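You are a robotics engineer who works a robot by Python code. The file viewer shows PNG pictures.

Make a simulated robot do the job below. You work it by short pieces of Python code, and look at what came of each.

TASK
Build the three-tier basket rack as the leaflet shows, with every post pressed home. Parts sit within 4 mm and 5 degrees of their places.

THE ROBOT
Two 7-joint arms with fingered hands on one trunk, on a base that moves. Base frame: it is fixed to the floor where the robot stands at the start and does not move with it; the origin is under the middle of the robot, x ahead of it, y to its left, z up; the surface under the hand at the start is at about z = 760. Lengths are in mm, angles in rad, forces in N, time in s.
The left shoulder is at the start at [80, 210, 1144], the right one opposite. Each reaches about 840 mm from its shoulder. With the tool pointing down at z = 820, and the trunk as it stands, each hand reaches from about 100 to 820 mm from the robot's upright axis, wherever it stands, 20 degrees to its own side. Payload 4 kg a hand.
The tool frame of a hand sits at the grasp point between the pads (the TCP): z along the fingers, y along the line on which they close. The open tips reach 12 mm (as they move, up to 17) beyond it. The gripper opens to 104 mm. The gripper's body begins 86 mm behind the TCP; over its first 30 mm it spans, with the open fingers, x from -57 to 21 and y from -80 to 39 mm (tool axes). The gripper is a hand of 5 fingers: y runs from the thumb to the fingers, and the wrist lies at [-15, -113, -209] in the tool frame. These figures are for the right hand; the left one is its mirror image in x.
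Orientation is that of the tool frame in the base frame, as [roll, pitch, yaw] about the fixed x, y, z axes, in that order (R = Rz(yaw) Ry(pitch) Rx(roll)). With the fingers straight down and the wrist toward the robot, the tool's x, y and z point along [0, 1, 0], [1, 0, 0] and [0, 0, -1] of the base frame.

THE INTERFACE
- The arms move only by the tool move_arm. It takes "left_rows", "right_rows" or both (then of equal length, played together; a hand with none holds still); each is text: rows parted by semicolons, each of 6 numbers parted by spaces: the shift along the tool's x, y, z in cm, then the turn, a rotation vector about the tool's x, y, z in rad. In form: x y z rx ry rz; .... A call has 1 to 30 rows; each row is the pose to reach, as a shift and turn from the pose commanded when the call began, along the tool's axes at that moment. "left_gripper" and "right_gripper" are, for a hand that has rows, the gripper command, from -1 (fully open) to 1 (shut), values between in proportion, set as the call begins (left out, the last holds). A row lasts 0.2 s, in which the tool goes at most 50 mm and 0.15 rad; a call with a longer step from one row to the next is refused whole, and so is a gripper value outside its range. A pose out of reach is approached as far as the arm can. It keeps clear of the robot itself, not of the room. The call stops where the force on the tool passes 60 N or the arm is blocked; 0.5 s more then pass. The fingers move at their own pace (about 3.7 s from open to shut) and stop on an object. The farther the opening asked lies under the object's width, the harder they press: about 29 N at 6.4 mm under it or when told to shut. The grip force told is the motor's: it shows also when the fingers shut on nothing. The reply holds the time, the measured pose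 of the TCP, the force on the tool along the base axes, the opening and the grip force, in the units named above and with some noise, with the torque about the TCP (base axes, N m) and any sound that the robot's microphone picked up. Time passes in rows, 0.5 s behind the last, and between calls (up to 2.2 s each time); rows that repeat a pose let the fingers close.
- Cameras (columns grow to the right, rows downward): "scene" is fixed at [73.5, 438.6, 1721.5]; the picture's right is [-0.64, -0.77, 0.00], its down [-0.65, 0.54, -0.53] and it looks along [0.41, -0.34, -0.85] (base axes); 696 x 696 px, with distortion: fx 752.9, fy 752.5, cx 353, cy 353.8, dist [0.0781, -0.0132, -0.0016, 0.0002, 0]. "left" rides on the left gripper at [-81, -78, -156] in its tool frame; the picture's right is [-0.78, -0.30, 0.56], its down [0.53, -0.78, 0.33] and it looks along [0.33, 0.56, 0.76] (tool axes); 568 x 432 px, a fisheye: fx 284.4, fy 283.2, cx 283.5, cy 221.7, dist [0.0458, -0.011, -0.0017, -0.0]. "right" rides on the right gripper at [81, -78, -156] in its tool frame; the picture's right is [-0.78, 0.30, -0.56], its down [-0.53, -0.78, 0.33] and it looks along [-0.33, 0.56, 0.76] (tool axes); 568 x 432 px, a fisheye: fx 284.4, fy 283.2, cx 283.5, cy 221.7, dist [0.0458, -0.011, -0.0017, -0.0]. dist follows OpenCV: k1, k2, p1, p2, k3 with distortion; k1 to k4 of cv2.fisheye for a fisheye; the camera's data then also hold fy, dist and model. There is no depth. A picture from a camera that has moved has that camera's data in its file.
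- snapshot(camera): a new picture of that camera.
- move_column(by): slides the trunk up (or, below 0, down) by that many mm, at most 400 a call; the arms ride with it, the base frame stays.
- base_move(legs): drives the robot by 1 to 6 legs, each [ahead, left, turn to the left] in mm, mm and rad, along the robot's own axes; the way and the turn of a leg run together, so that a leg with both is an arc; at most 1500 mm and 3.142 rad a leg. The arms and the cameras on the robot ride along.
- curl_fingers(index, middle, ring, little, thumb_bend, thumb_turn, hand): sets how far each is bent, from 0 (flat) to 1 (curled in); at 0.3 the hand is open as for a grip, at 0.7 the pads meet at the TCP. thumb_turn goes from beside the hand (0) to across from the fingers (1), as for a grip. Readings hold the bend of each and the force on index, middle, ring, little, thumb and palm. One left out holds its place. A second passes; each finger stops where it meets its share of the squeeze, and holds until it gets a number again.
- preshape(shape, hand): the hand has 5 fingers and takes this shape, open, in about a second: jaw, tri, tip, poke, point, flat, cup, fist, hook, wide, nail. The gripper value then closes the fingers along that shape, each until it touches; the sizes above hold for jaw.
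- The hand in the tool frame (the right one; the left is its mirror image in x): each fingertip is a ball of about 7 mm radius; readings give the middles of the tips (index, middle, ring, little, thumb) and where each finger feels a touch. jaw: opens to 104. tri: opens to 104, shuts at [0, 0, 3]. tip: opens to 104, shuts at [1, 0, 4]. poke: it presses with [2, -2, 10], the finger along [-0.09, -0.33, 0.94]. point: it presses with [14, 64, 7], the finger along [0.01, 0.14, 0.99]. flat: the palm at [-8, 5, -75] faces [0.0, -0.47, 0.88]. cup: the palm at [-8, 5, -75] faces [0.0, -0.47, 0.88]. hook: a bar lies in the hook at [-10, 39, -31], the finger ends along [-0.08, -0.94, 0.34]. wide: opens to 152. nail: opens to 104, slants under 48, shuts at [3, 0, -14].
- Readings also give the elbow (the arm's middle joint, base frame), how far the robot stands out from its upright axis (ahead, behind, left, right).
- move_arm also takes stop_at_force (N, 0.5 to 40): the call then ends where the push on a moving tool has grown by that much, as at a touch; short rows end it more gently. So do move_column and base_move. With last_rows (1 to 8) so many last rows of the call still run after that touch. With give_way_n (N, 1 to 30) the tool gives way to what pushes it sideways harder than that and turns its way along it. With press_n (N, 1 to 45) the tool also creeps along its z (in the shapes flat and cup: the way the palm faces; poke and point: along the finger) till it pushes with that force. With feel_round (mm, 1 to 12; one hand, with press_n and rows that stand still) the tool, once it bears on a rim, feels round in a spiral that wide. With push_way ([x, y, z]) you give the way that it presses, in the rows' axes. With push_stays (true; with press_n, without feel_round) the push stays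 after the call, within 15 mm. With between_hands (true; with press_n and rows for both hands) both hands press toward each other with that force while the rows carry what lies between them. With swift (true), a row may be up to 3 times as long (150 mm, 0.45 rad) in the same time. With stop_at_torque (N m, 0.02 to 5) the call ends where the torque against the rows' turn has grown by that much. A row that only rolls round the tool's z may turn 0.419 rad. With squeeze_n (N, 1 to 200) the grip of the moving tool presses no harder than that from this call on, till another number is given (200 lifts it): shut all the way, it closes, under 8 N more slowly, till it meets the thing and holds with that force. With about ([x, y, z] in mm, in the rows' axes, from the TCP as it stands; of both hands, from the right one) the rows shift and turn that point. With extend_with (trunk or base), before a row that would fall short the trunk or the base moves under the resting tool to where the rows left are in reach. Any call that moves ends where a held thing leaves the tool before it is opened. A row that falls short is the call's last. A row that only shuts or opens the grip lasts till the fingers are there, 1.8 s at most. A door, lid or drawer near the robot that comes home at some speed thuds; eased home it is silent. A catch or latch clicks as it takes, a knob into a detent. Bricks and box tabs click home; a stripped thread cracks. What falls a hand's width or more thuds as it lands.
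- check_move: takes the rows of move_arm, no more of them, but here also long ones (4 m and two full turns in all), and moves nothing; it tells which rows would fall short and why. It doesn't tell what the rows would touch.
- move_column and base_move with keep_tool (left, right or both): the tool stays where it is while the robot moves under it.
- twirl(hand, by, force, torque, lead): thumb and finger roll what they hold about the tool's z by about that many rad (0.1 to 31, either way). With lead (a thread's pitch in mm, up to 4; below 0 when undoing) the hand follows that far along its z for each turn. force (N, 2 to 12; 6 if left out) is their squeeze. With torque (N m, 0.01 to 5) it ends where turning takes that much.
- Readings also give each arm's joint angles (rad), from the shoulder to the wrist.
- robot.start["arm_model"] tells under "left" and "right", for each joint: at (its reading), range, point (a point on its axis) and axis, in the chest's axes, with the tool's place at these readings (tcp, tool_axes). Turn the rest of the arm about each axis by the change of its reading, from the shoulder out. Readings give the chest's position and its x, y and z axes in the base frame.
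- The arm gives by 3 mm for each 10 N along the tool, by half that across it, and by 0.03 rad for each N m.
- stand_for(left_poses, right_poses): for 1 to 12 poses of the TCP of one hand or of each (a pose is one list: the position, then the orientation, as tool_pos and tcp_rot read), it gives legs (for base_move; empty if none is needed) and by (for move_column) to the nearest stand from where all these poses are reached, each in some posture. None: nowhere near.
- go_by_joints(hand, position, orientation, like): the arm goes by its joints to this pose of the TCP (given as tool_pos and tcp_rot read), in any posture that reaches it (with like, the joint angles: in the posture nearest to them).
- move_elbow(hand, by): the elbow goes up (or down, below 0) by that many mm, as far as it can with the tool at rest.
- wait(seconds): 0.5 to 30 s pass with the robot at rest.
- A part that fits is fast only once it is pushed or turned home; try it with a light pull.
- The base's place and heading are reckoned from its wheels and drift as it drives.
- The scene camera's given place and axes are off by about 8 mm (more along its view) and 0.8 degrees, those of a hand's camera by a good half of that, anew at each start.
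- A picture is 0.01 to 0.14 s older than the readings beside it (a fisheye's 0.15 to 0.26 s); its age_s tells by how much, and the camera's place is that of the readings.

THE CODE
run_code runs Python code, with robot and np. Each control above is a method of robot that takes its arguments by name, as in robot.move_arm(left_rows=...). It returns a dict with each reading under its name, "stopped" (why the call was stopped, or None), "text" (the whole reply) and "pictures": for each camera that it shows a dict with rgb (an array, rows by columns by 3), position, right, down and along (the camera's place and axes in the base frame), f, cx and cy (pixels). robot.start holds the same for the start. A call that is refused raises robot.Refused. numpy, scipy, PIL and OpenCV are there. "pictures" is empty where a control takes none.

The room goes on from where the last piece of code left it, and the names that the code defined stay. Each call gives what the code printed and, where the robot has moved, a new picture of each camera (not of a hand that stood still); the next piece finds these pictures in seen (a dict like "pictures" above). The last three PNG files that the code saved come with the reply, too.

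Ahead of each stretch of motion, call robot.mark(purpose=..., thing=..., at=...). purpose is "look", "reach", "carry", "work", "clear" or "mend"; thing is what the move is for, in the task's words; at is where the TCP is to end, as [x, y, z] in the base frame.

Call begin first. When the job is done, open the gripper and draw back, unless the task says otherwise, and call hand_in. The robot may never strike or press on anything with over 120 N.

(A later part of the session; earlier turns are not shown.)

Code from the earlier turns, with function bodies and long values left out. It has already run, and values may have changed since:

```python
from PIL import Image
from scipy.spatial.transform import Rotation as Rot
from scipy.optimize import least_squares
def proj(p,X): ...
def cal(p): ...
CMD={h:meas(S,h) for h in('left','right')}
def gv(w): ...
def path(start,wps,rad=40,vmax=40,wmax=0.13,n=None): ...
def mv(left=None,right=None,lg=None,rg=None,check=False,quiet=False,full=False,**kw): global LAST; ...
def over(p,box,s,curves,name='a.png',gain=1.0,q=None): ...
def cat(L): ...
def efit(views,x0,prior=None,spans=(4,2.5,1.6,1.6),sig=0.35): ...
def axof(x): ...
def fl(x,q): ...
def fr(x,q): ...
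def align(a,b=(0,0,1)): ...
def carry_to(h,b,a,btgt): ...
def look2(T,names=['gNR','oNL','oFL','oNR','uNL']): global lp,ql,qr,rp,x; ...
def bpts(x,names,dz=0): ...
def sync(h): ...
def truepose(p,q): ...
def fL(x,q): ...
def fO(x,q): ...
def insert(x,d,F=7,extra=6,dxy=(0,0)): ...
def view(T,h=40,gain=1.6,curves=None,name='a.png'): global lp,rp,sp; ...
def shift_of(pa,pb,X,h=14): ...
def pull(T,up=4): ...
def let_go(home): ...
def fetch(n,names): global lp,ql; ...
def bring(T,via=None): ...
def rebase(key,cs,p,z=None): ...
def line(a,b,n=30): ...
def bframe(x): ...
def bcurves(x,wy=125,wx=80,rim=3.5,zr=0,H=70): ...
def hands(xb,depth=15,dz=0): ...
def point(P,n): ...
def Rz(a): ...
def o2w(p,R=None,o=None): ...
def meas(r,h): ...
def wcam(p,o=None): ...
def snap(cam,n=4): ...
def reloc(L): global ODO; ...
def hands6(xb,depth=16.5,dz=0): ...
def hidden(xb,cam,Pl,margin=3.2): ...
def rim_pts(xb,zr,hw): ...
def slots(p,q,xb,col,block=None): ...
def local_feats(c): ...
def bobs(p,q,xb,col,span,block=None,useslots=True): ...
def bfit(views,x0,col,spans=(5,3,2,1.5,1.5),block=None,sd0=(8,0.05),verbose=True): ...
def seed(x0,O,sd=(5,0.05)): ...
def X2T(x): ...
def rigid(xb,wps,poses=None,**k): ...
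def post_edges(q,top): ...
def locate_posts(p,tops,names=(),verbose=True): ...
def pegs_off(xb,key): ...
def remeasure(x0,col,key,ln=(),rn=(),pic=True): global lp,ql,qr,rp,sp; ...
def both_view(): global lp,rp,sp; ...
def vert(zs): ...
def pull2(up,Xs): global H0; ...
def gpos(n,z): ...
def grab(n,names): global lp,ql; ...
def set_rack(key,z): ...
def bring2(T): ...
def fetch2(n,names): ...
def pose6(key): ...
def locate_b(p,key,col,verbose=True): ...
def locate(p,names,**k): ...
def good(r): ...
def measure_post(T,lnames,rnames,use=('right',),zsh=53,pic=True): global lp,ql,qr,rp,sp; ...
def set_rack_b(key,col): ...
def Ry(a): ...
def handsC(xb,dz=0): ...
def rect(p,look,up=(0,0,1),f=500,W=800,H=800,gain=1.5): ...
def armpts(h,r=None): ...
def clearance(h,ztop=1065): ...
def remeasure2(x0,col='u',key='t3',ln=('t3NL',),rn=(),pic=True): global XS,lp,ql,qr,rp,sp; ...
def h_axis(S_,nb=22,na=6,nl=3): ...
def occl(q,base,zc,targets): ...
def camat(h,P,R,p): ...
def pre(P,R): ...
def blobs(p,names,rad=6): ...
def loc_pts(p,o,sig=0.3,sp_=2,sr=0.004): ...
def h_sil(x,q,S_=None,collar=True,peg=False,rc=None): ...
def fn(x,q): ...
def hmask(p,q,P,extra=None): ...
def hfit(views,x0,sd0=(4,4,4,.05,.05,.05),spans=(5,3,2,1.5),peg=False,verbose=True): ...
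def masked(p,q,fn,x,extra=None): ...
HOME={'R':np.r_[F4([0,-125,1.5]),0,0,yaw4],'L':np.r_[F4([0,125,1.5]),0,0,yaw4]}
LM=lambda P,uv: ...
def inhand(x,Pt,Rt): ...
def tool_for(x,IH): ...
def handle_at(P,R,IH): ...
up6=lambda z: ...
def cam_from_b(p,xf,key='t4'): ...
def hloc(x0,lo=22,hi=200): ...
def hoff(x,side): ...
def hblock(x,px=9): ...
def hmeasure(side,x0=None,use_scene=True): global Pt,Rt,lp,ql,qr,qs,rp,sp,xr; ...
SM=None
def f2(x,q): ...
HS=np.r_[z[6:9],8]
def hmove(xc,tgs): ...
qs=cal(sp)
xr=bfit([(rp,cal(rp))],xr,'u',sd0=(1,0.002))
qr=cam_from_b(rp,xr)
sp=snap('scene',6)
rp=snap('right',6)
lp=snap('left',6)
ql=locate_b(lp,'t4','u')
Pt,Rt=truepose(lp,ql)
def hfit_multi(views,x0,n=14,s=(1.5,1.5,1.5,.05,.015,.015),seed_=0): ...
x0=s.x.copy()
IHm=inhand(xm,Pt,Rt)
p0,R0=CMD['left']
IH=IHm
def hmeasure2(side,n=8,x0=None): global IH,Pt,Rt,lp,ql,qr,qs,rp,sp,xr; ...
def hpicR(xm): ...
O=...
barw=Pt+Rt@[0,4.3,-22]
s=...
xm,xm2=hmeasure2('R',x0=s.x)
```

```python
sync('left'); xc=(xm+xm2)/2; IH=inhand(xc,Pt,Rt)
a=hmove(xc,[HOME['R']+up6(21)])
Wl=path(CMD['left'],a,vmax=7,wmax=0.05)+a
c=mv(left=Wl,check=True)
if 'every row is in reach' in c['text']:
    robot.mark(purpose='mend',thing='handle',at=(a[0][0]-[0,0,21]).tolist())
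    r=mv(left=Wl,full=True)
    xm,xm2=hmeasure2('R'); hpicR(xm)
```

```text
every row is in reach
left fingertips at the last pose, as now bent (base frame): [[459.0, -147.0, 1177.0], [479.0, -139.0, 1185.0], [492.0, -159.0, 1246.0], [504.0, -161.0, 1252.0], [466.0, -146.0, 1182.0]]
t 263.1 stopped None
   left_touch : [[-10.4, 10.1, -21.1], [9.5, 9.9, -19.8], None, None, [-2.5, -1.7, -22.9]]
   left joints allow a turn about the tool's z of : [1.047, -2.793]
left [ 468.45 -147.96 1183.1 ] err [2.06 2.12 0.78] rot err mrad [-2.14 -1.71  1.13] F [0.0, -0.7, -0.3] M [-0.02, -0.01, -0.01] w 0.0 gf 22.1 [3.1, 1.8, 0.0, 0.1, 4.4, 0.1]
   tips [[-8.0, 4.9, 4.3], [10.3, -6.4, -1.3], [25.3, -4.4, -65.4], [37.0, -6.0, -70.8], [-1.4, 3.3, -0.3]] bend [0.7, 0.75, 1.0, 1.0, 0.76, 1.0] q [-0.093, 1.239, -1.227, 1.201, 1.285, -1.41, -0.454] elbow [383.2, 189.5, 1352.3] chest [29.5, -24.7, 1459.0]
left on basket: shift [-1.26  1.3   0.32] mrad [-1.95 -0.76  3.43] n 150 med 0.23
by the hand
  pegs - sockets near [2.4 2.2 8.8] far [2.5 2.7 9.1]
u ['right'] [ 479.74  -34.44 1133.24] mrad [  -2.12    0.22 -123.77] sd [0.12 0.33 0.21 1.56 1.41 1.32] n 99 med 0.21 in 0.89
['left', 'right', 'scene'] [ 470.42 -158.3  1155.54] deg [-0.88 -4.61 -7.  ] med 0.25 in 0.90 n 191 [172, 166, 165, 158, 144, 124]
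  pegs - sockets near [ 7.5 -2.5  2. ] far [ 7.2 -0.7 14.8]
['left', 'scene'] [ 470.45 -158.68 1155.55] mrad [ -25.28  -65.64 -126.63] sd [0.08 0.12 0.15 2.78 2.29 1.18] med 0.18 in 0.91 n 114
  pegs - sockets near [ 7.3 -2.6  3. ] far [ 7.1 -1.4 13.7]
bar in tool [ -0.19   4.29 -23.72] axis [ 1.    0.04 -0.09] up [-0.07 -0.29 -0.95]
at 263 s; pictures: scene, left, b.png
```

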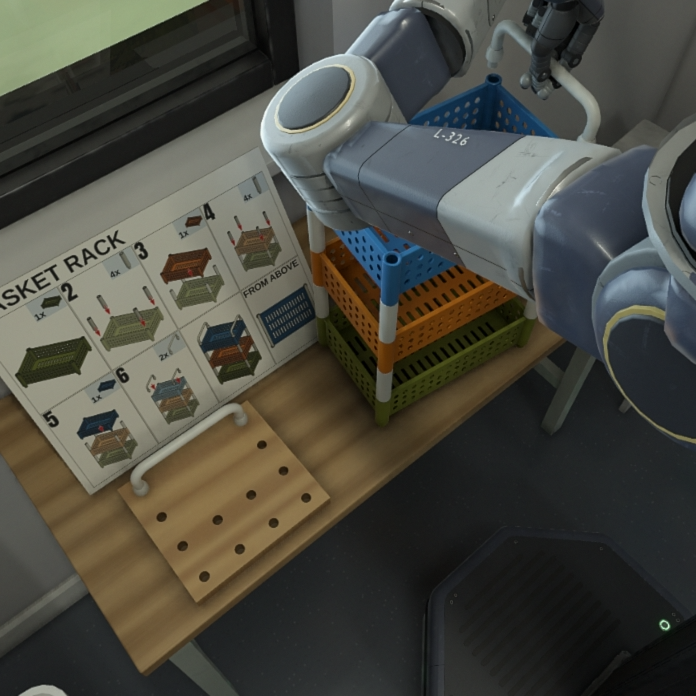

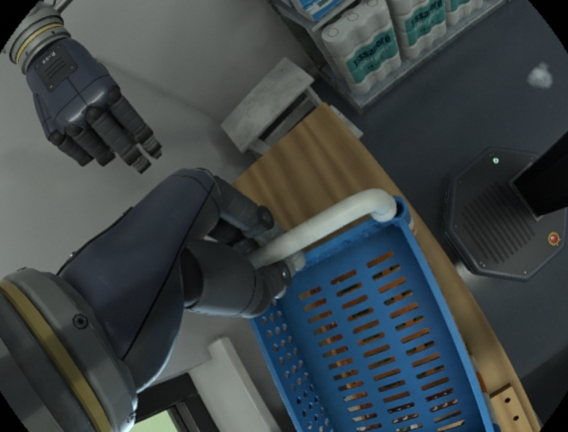

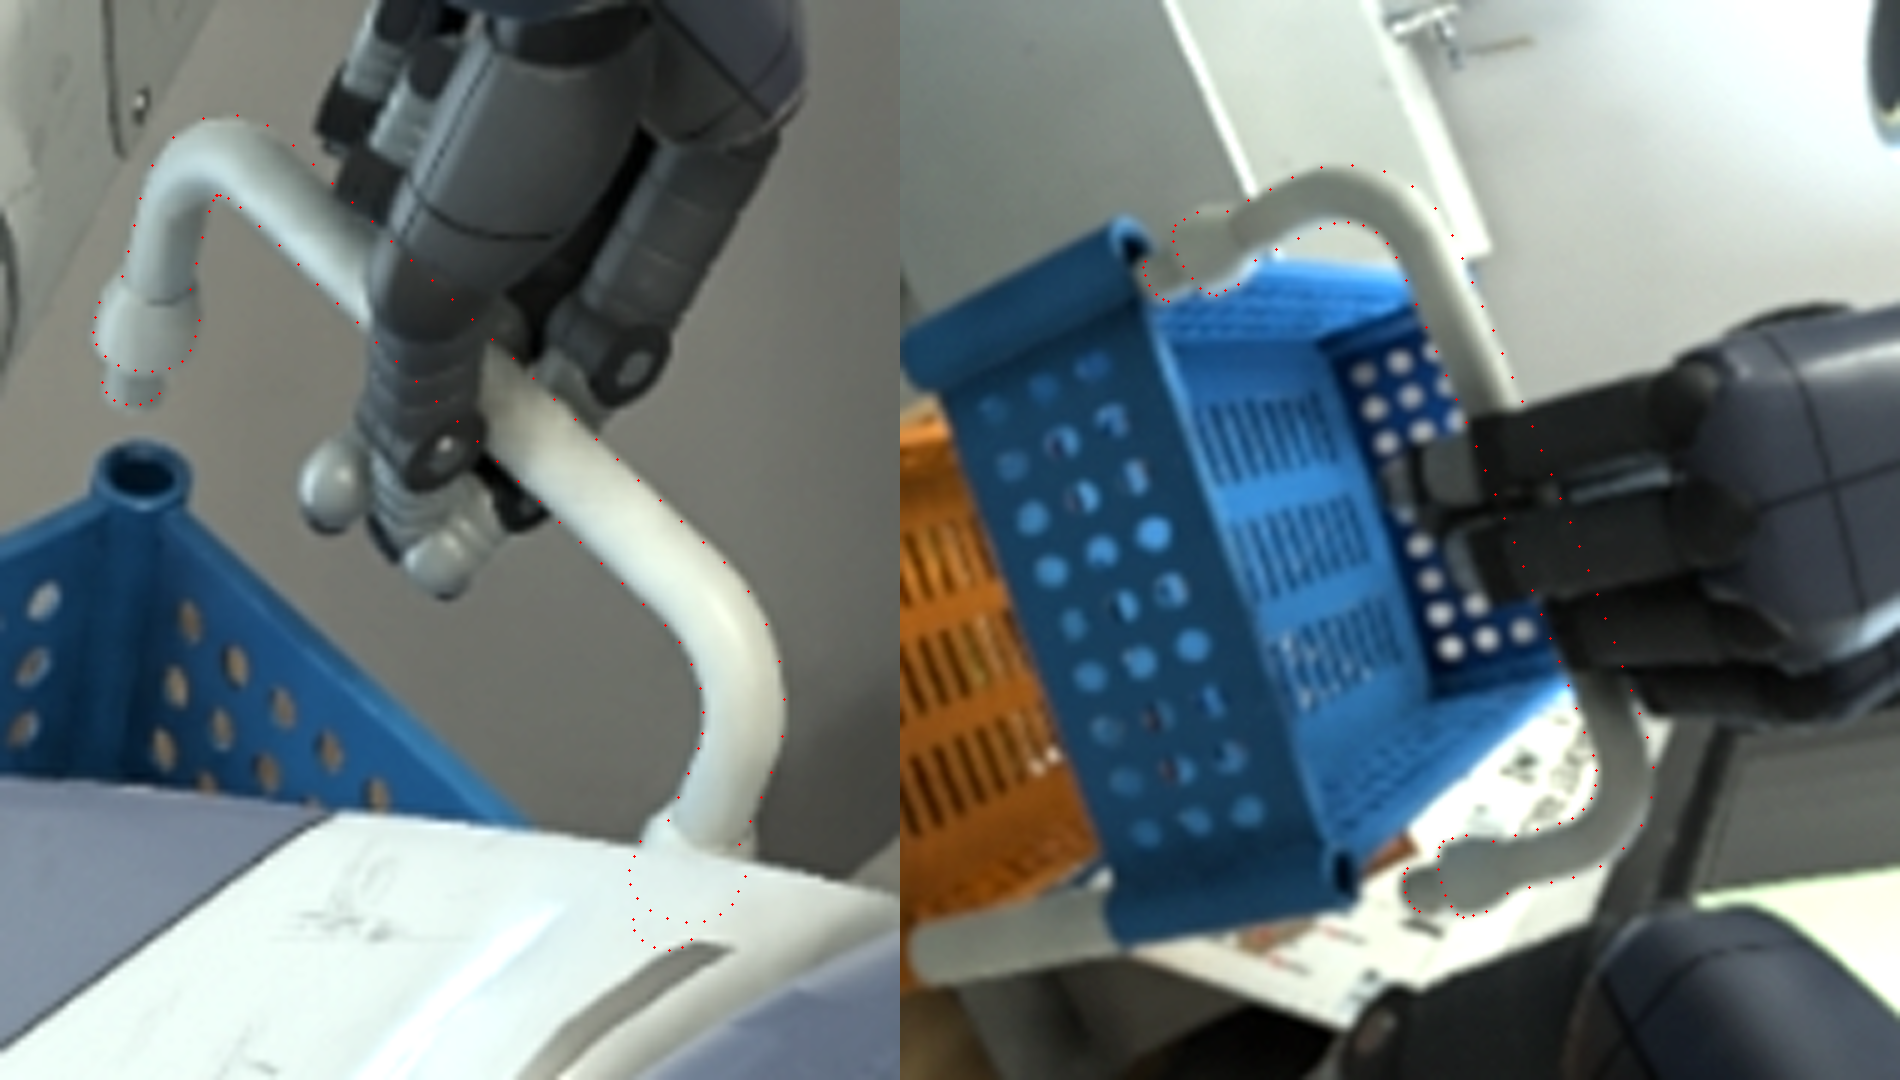

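```python
sync('left'); xc=(2*xm+xm2)/3; IH=inhand(xc,Pt,Rt)
a=hmove(xc,[HOME['R']+up6(19)])
Wl=path(CMD['left'],a,vmax=5,wmax=0.04)+a
r=mv(left=Wl,full=True)
SM=lambda P,uv:((uv[:,0]<528)|(uv[:,0]>560))&(uv[:,1]<134)
xm,xm2=hmeasure2('R'); hpicR(xm)
```

```text
t 264.3 stopped None
   left_touch : [[-9.6, 11.1, -21.3], [10.0, 9.9, -20.6], None, None, [-1.7, -1.5, -21.3]]
   left joints allow a turn about the tool's z of : [0.873, -2.793]
left [ 463.64 -149.13 1182.2 ] err [-0.52 -1.82  0.61] rot err mrad [ 0.6  -2.74 -1.85] F [1.2, 0.6, -0.1] M [0.01, 0.0, -0.01] w 0.0 gf 22.1 [2.1, 1.7, 0.0, 0.1, 3.5, 0.0]
   tips [[-8.0, 4.9, 4.3], [10.3, -6.4, -1.3], [25.3, -4.4, -65.4], [37.0, -6.0, -70.8], [-1.4, 3.3, -0.3]] bend [0.7, 0.75, 1.0, 1.0, 0.76, 1.0] q [-0.124, 1.258, -1.229, 1.124, 1.356, -1.447, -0.483] elbow [386.8, 176.8, 1356.9] chest [29.5, -24.9, 1459.5]
left on basket: shift [-3.23  2.08 -1.93] mrad [-2.93 -4.43  5.63] n 150 med 0.19
by the hand
  pegs - sockets near [-1.5 -1.   4.5] far [-1.6 -1.5  5.6]
u ['right'] [ 479.62  -32.96 1133.39] mrad [   8.92    0.08 -125.82] sd [0.14 0.31 0.28 2.44 1.51 1.6 ] n 79 med 0.11 in 0.91
code17:19: RuntimeWarning: invalid value encountered in sqrt
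  v=q['position']-b; v=v-ax*(v@ax); D=np.linalg.norm(v); v/=D; w=np.cross(ax,v); c=r/D; s_=np.sqrt(1-c*c)
['left', 'right', 'scene'] [ 464.06 -157.87 1154.44] deg [ 0.03 -0.28 -6.66] med 0.26 in 0.88 n 189 [166, 164, 163, 163, 163, 163]
  pegs - sockets near [-0.1 -2.2  6.8] far [0.3 0.5 7.6]
['left', 'scene'] [ 463.71 -157.63 1154.72] mrad [  -0.75   -3.06 -115.42] sd [0.09 0.14 0.13 3.07 2.22 1.38] med 0.19 in 0.93 n 115
  pegs - sockets near [-0.4 -2.   7.3] far [-0.1  0.8  7.8]
bar in tool [  1.69   3.11 -25.77] axis [ 1.    0.02 -0.07] up [-0.06 -0.29 -0.95]
at 264 s; pictures: scene, left, b.png
```

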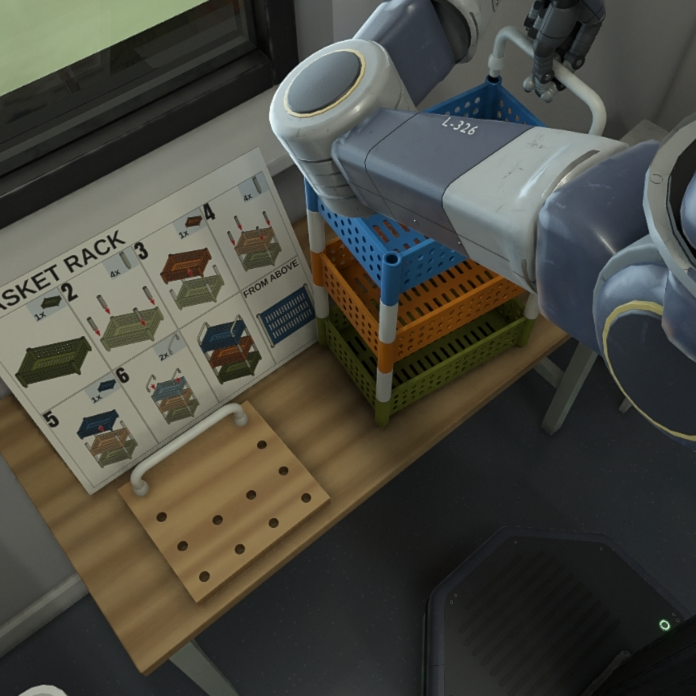

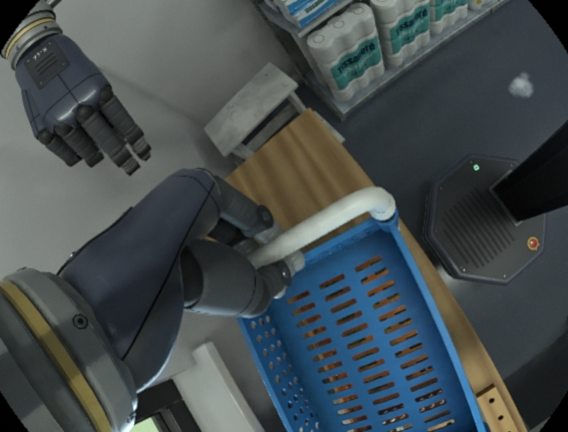

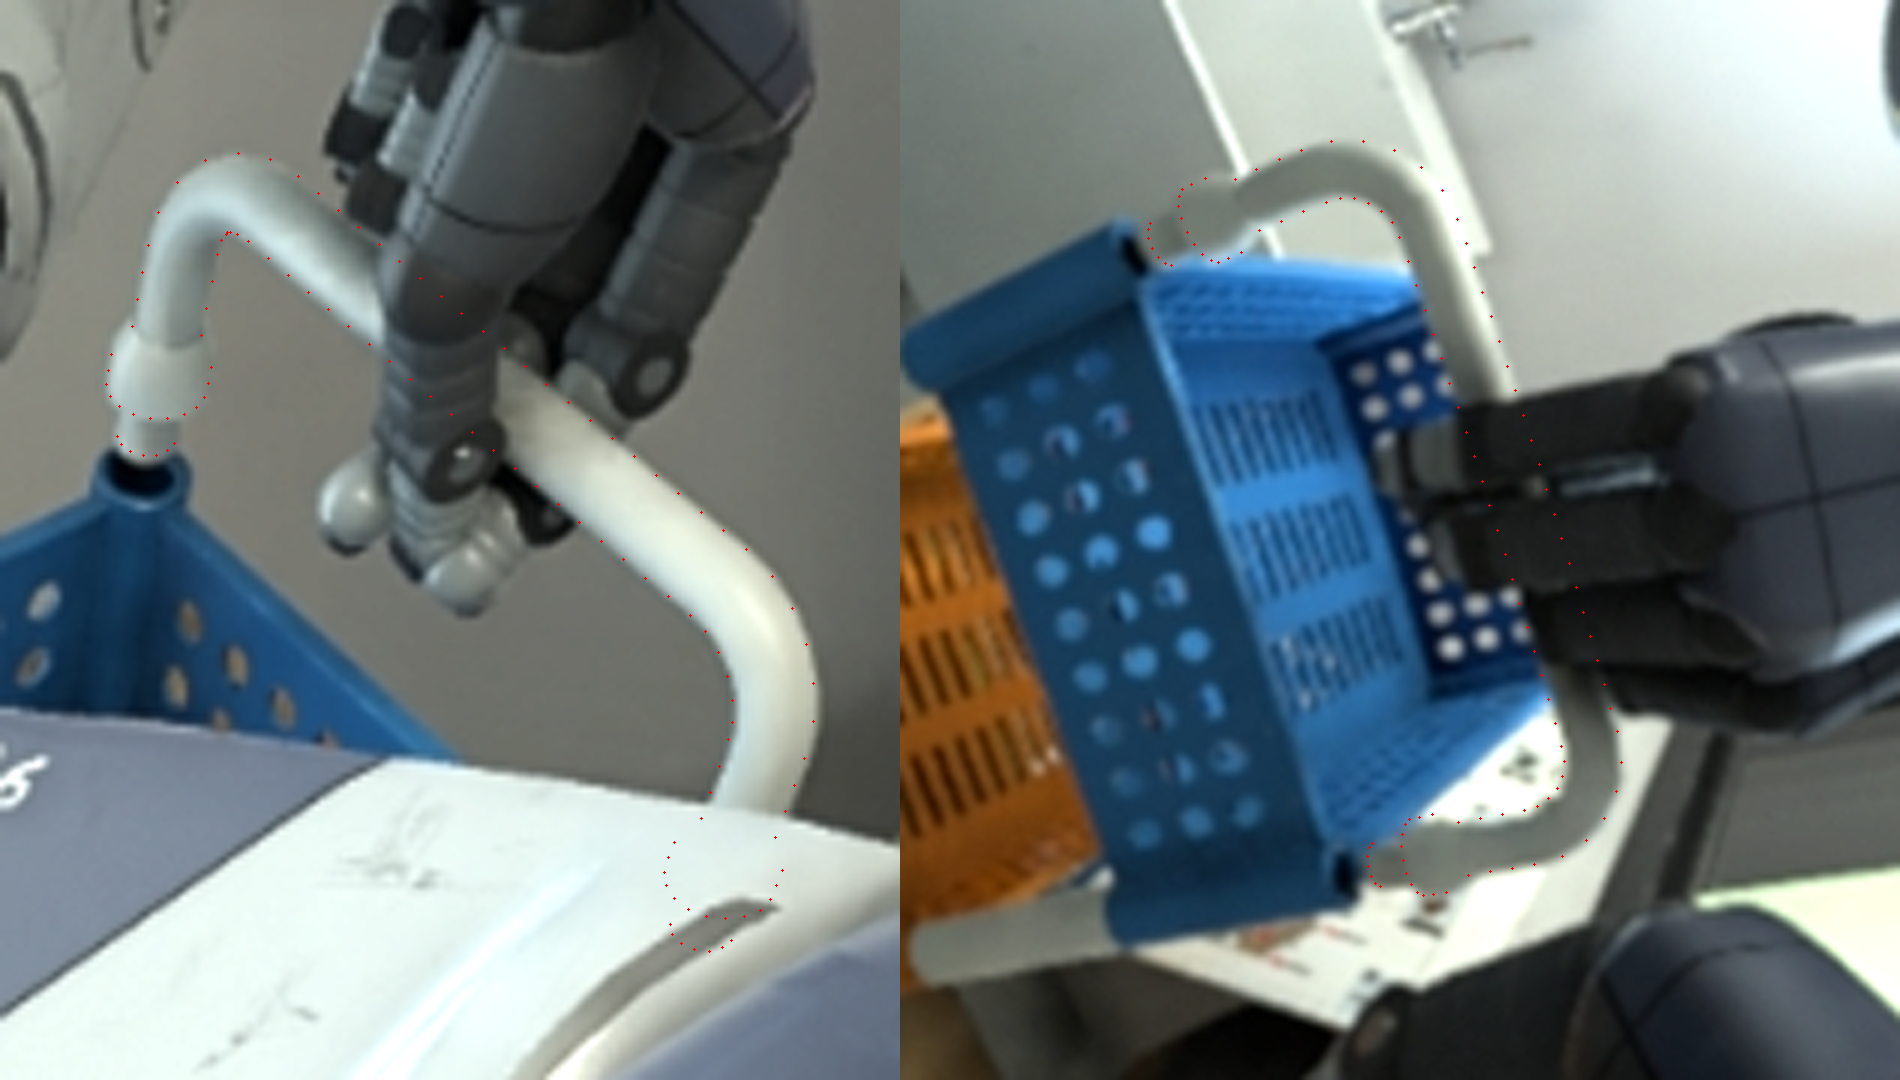

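```python
sync('left'); xc=(xm+xm2)/2; IH=inhand(xc,Pt,Rt)
a=hmove(xc,[HOME['R']+up6(15)])
r=mv(left=path(CMD['left'],a,vmax=5,wmax=0.04)+a)
xm,xm2=hmeasure2('R',n=4); hpicR(xm)
```

```text
t 265.5 stopped None
   left_touch : [[-9.9, 10.9, -21.1], [10.0, 10.7, -19.5], None, None, [-1.8, -1.1, -21.7]]
   left joints allow a turn about the tool's z of : [0.873, -2.793]
left [ 464.46 -146.83 1176.7 ] err [ 0.42  1.6  -0.62] rot err mrad [ 7.27  5.4  -4.36] F [-0.1, -0.9, 0.2] M [0.0, 0.02, 0.02] w 0.0 gf 22.2 [2.1, 1.9, 0.0, 0.0, 3.9, 0.0]
left on basket: shift [-2.2   1.64 -0.25] mrad [-5.18 -2.65  3.38] n 139 med 0.17
by the hand
  pegs - sockets near [1.1 2.2 3.9] far [1.1 1.9 2.7]
u ['right'] [ 479.58  -32.68 1133.39] mrad [   9.44   -0.65 -126.48] sd [0.13 0.29 0.23 1.61 1.47 1.37] n 80 med 0.12 in 0.89
['left', 'right', 'scene'] [ 465.24 -155.95 1149.25] deg [ 0.63 -0.05 -7.25] med 0.26 in 0.92 n 190 [174, 174, 174, 134]
  pegs - sockets near [1.2 0.7 2. ] far [1.3 1.7 2.1]
['left', 'scene'] [ 465.15 -155.56 1149.18] mrad [  18.03   -7.24 -124.32] sd [0.09 0.15 0.13 3.19 2.2  1.31] med 0.20 in 0.93 n 112
  pegs - sockets near [1.1 1.  1.5] far [1.3 2.4 2.5]
bar in tool [  1.34   4.2  -24.94] axis [ 1.    0.01 -0.08] up [-0.07 -0.29 -0.95]
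at 266 s; pictures: scene, left, b.png
```

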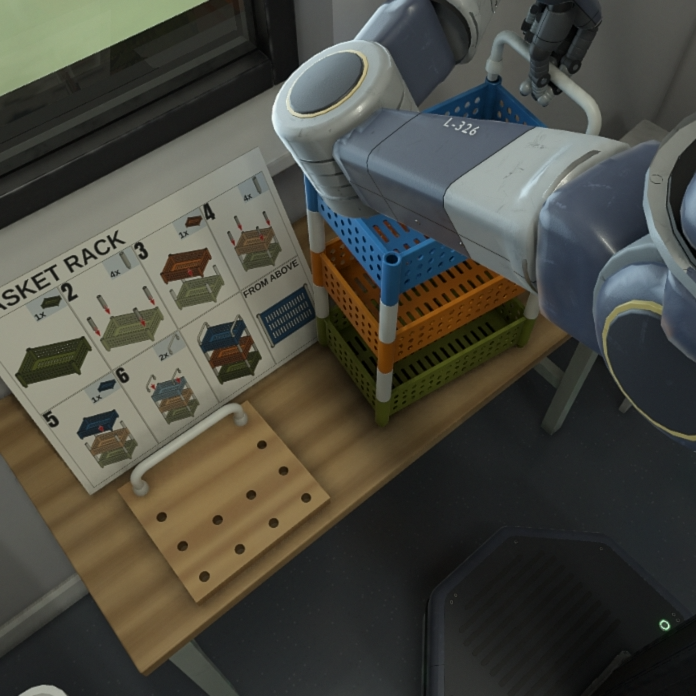

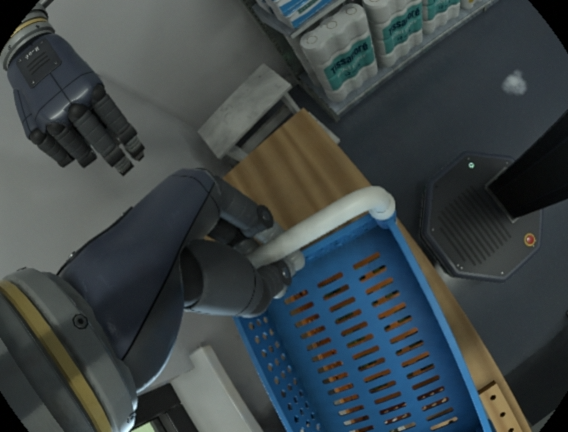

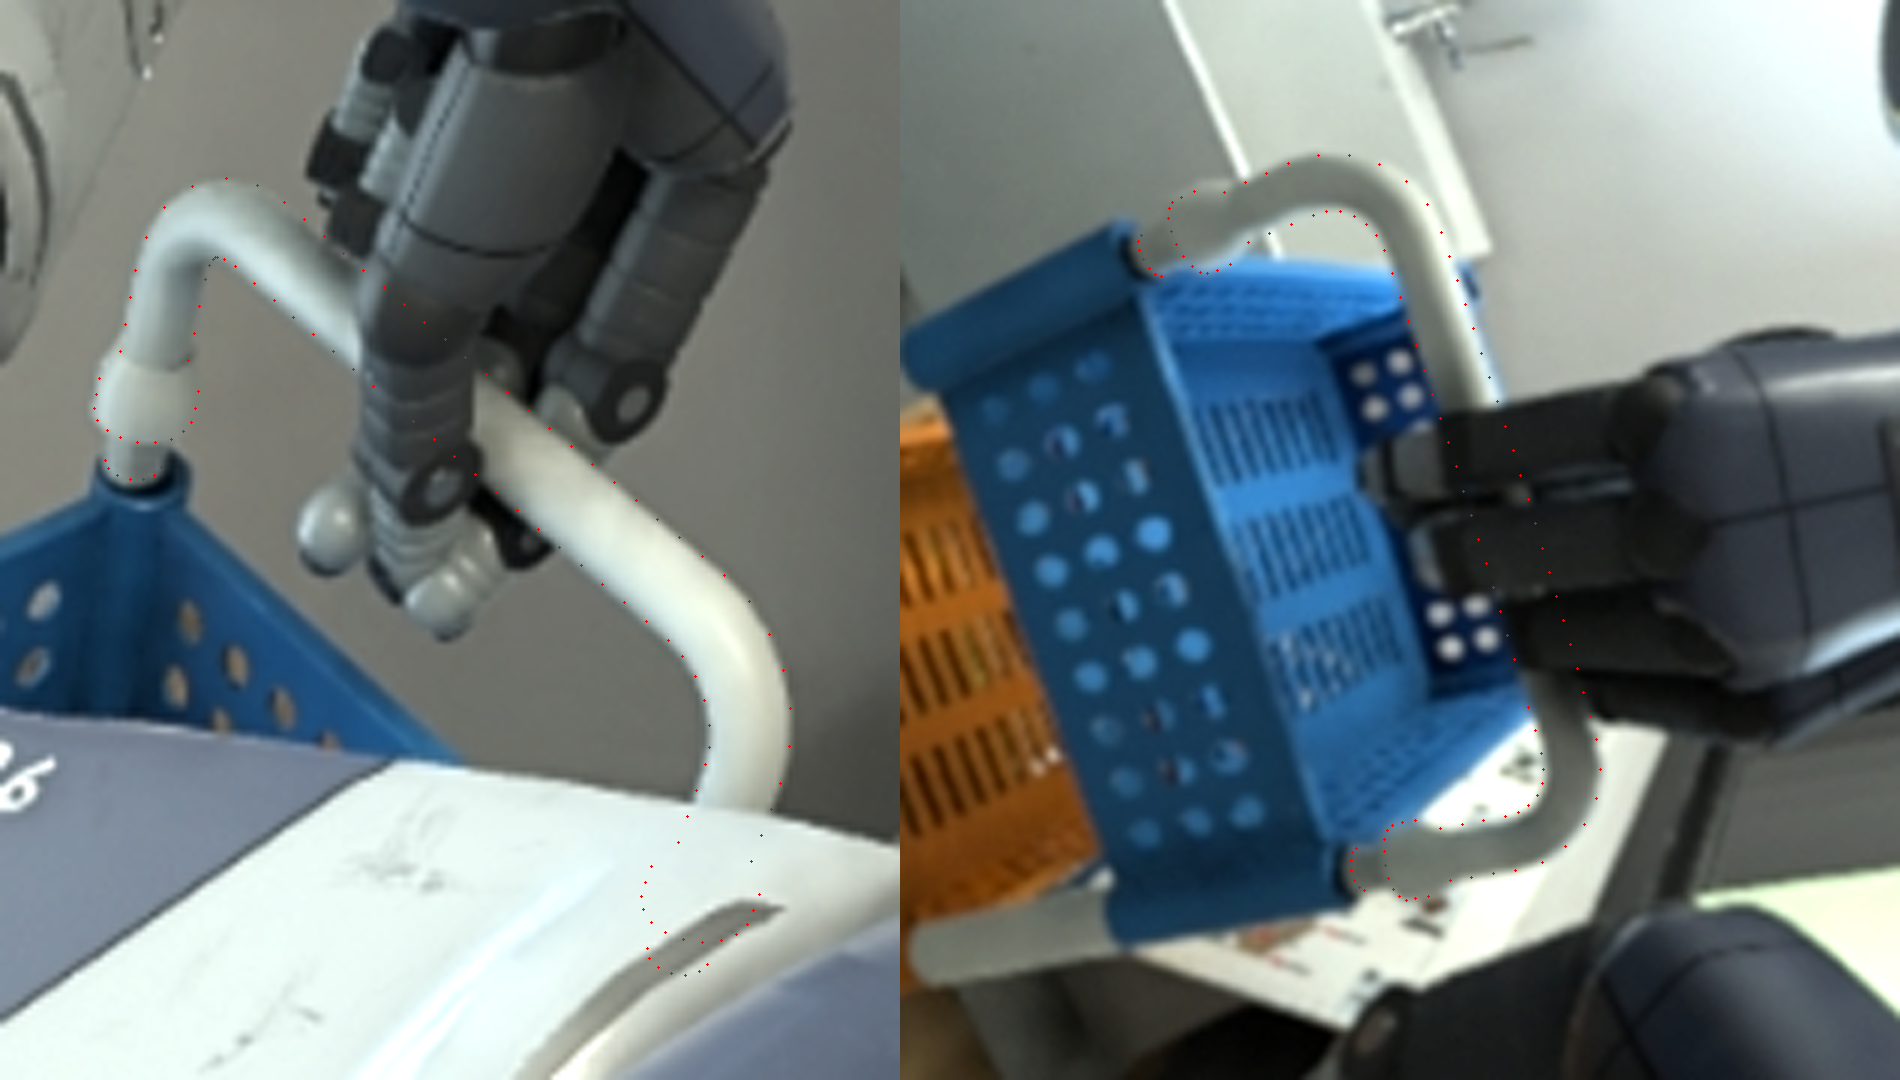

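```python
sync('left'); xc=(xm+xm2)/2; IH=inhand(xc,Pt,Rt)
res_=np.r_[0.3,0.4,0,0.003,0,0.002]
a=hmove(xc,[HOME['R']+res_+up6(z) for z in(14,13,11.5,10,8.5,7)])
r=mv(left=a,stop_at_force=2.5)
xm,xm2=hmeasure2('R',n=4); hpicR(xm)
```

```text
t 267.0 stopped None
   left_touch : [[-10.5, 10.3, -21.3], [10.1, 10.1, -19.7], None, None, [-2.7, -0.8, -21.8]]
   left joints allow a turn about the tool's z of : [0.873, -2.793]
left [ 464.65 -148.03 1168.1 ] err [ 0.87 -0.63 -0.99] rot err mrad [-2.03 -6.91  3.53] F [-0.1, 0.7, -0.6] M [0.01, 0.0, 0.02] w 0.0 gf 21.7 [1.9, 1.9, 0.0, 0.0, 3.8, 0.1]
left on basket: shift [-2.72  1.27  0.48] mrad [-7.   -4.76  4.84] n 130 med 0.19
by the hand
  pegs - sockets near [ 1.6 -1.  -6.3] far [ 1.7 -0.1 -4.7]
u ['right'] [ 479.66  -32.77 1132.74] mrad [   2.53   -2.06 -126.32] sd [0.13 0.3  0.17 1.08 1.79 1.28] n 102 med 0.22 in 0.81
['left', 'right', 'scene'] [ 464.06 -156.98 1142.15] deg [-0.54 -0.16 -7.5 ] med 0.23 in 0.89 n 187 [166, 166, 159, 153]
  pegs - sockets near [ 0.  -0.2 -5.3] far [ 0.1  0.1 -4.8]
['left', 'scene'] [ 463.88 -156.82 1141.68] mrad [  -3.14   -6.06 -129.93] sd [0.09 0.15 0.15 2.98 2.54 1.33] med 0.20 in 0.92 n 111
  pegs - sockets near [-0.1 -0.1 -6. ] far [-0.   0.4 -5. ]
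bar in tool [ -0.01   3.05 -24.95] axis [ 1.    0.02 -0.07] up [-0.07 -0.3  -0.95]
at 267 s; pictures: scene, left, b.png
```

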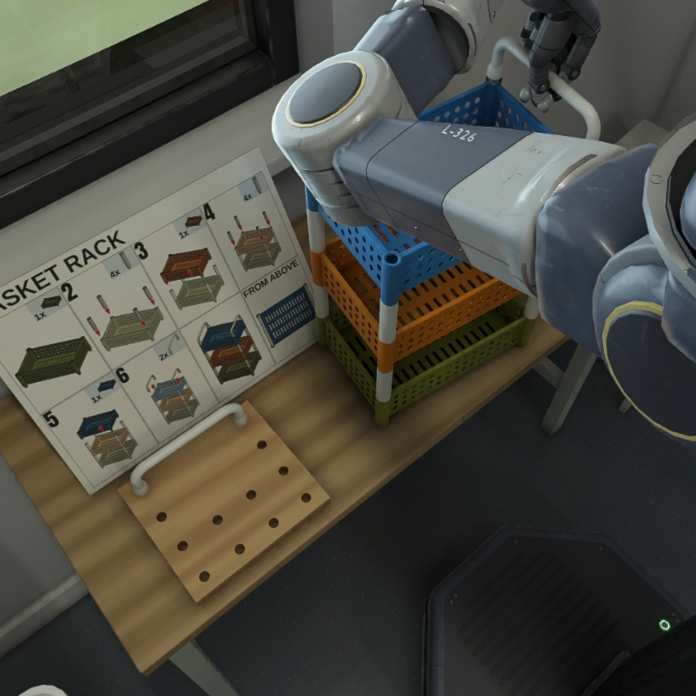

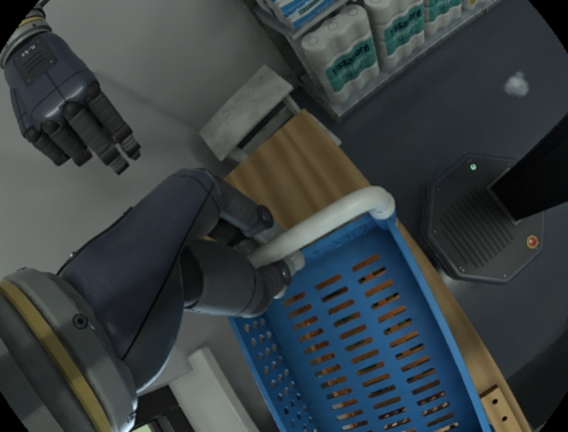

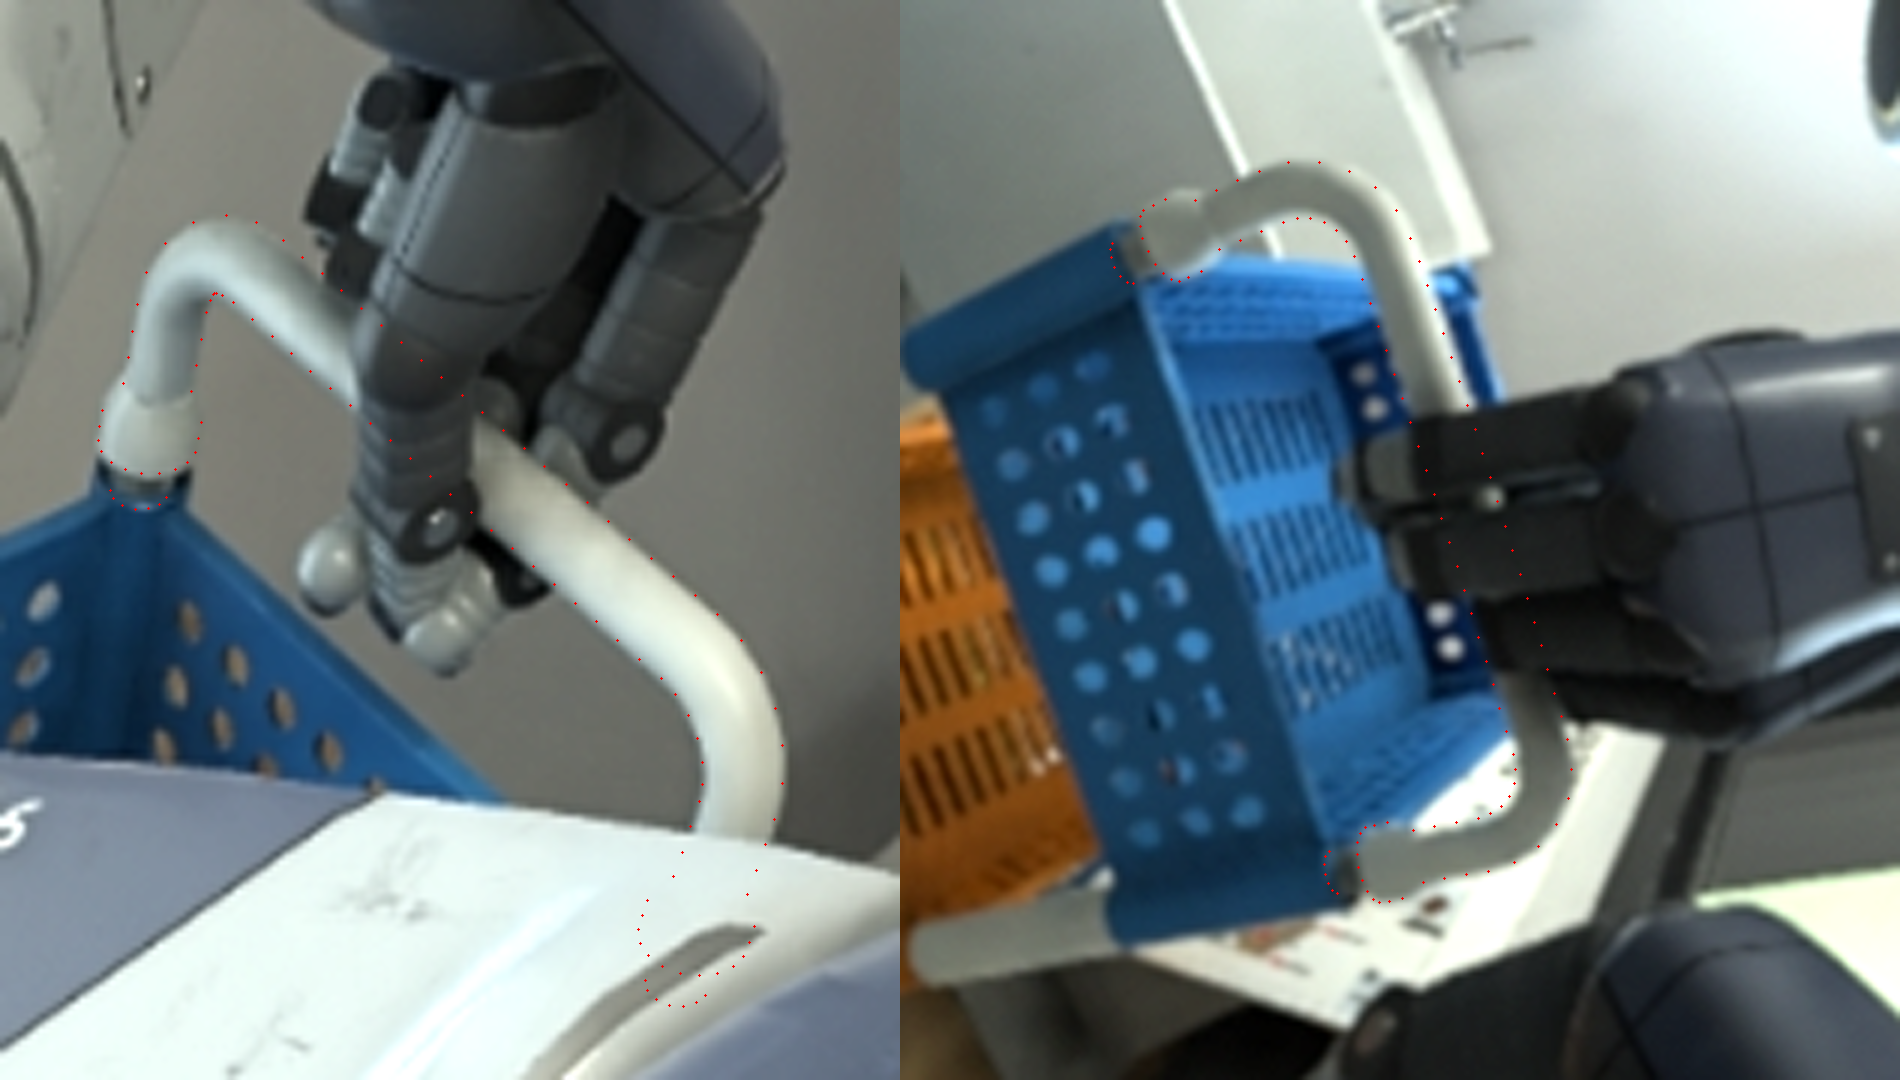

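```python
sync('left'); p0,R0=CMD['left']
r=mv(left=[(p0+[-0.3,0,-z],R0) for z in(1.5,3.5,5.5,7.2)],stop_at_force=2.5)
xm,xm2=hmeasure2('R',n=3)
d=hoff(xm,'R')
if d[:,2].max()<-10:
    p0,R0=CMD['left']
    robot.mark(purpose='clear',thing='handle',at=(p0-70*R0[:,2]).tolist())
    r=mv(left=[(p0,R0)]*2,lg=gv(36),full=True)
    xm,xm2=hmeasure2('R',n=3,x0=HOME['R'])
hpicR(xm)
```

```text
t 268.7 stopped stopped in row 4 (left hand): the force on the tool changed by as much as was asked; the commanded pose now lies on the row's line, as far along as the tool got
   left_touch : [[-9.7, 11.0, -20.9], [9.2, 9.9, -19.6], None, None, [-2.2, -1.1, -21.2]]
   left joints allow a turn about the tool's z of : [0.873, -2.793]
   stopped in row 4 (left hand) : the force on the tool changed by as much as was asked; the commanded pose now lies on the row's line, as far along as the tool got
left [ 462.05 -148.52 1162.3 ] err [-2.3  -0.48  1.4 ] rot err mrad [0. 0. 0.] F [0.9, 0.1, 1.1] M [-0.03, -0.02, -0.04] w 0.0 gf 21.8 [1.6, 2.0, 0.0, 0.1, 4.2, 0.0]
left on basket: shift [-2.59  1.52 -1.43] mrad [-6.15 -2.88  3.15] n 120 med 0.21
by the hand
  pegs - sockets near [ -2.9  -0.5 -13. ] far [ -2.9   0.  -12.9]
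u ['right'] [ 479.21  -32.79 1132.62] mrad [   1.13   -2.24 -128.62] sd [0.14 0.3  0.18 0.98 1.56 1.5 ] n 99 med 0.19 in 0.81
['left', 'right', 'scene'] [ 463.56 -157.64 1135.09] deg [ 0.19  0.24 -8.11] med 0.27 in 0.91 n 186 [169, 165, 139]
  pegs - sockets near [ -0.4   0.1 -11.8] far [ -0.6  -1.2 -12.4]
['left', 'scene'] [ 463.52 -157.57 1135.02] mrad [   6.42    9.63 -143.02] sd [0.09 0.13 0.15 2.84 2.75 1.41] med 0.22 in 0.94 n 108
  pegs - sockets near [ -0.5   0.3 -11.4] far [ -0.7  -1.2 -13. ]
bar in tool [  2.59   3.65 -26.19] axis [ 1.    0.03 -0.07] up [-0.06 -0.29 -0.96]
  pegs - sockets near [ -0.4   0.1 -11.8] far [ -0.6  -1.2 -12.4]
t 270.6 stopped None
   left_mean force : [0.36, -0.22, 0.82]
   left_touch : [None, None, [27.5, 4.2, -29.7], None, None]
   right_mean force : [-0.17, -0.09, 0.19]
   left joints allow a turn about the tool's z of : [0.873, -2.793]
left [ 463.34 -149.42 1163.5 ] err [ 1.29 -0.91  1.2 ] rot err mrad [-2.08 -0.81  1.14] F [-0.5, -0.9, 4.0] M [-0.05, -0.12, -0.01] w 34.8 gf 0.1 [0.1, 0.1, 4.1, 0.0, 0.0, 0.0]
   tips [[-8.8, 25.0, 4.3], [9.1, 24.4, 4.0], [25.4, -8.3, -54.5], [36.8, -8.0, -62.2], [-0.2, -24.9, 3.4]] bend [0.56, 0.56, 0.95, 0.96, 0.57, 1.0] q [-0.126, 1.223, -1.234, 1.105, 1.344, -1.422, -0.529] elbow [378.9, 176.6, 1351.7] chest [28.8, -26.6, 1458.7]
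left on basket: shift [-2.11  0.7  -3.33] mrad [-9.61 -3.18 -0.81] n 112 med 0.19
by the hand
  pegs - sockets near [  0.    0.  -12.5] far [  0.    0.  -12.5]
u ['right'] [ 478.84  -34.3  1132.64] mrad [   2.22   -0.04 -131.75] sd [0.14 0.32 0.18 1.02 2.22 1.54] n 101 med 0.20 in 0.80
['left', 'right', 'scene'] [ 463.59 -157.65 1135.9 ] deg [-2.84 -0.07 -8.42] med 0.29 in 0.87 n 180 [156, 152, 150]
  pegs - sockets near [ -0.4  -0.1 -11.4] far [ -0.7  -2.3 -11.2]
['left', 'scene'] [ 463.69 -157.92 1134.88] mrad [ -44.2    25.81 -153.97] sd [0.09 0.13 0.15 2.79 2.63 1.38] med 0.25 in 0.89 n 107
  pegs - sockets near [ -0.4   0.3 -10.5] far [ -1.   -3.1 -14.1]
bar in tool [  0.21  -0.1  -26.38] axis [ 1.    0.04 -0.08] up [-0.06 -0.34 -0.94]
at 271 s; pictures: scene, left, b.png
```

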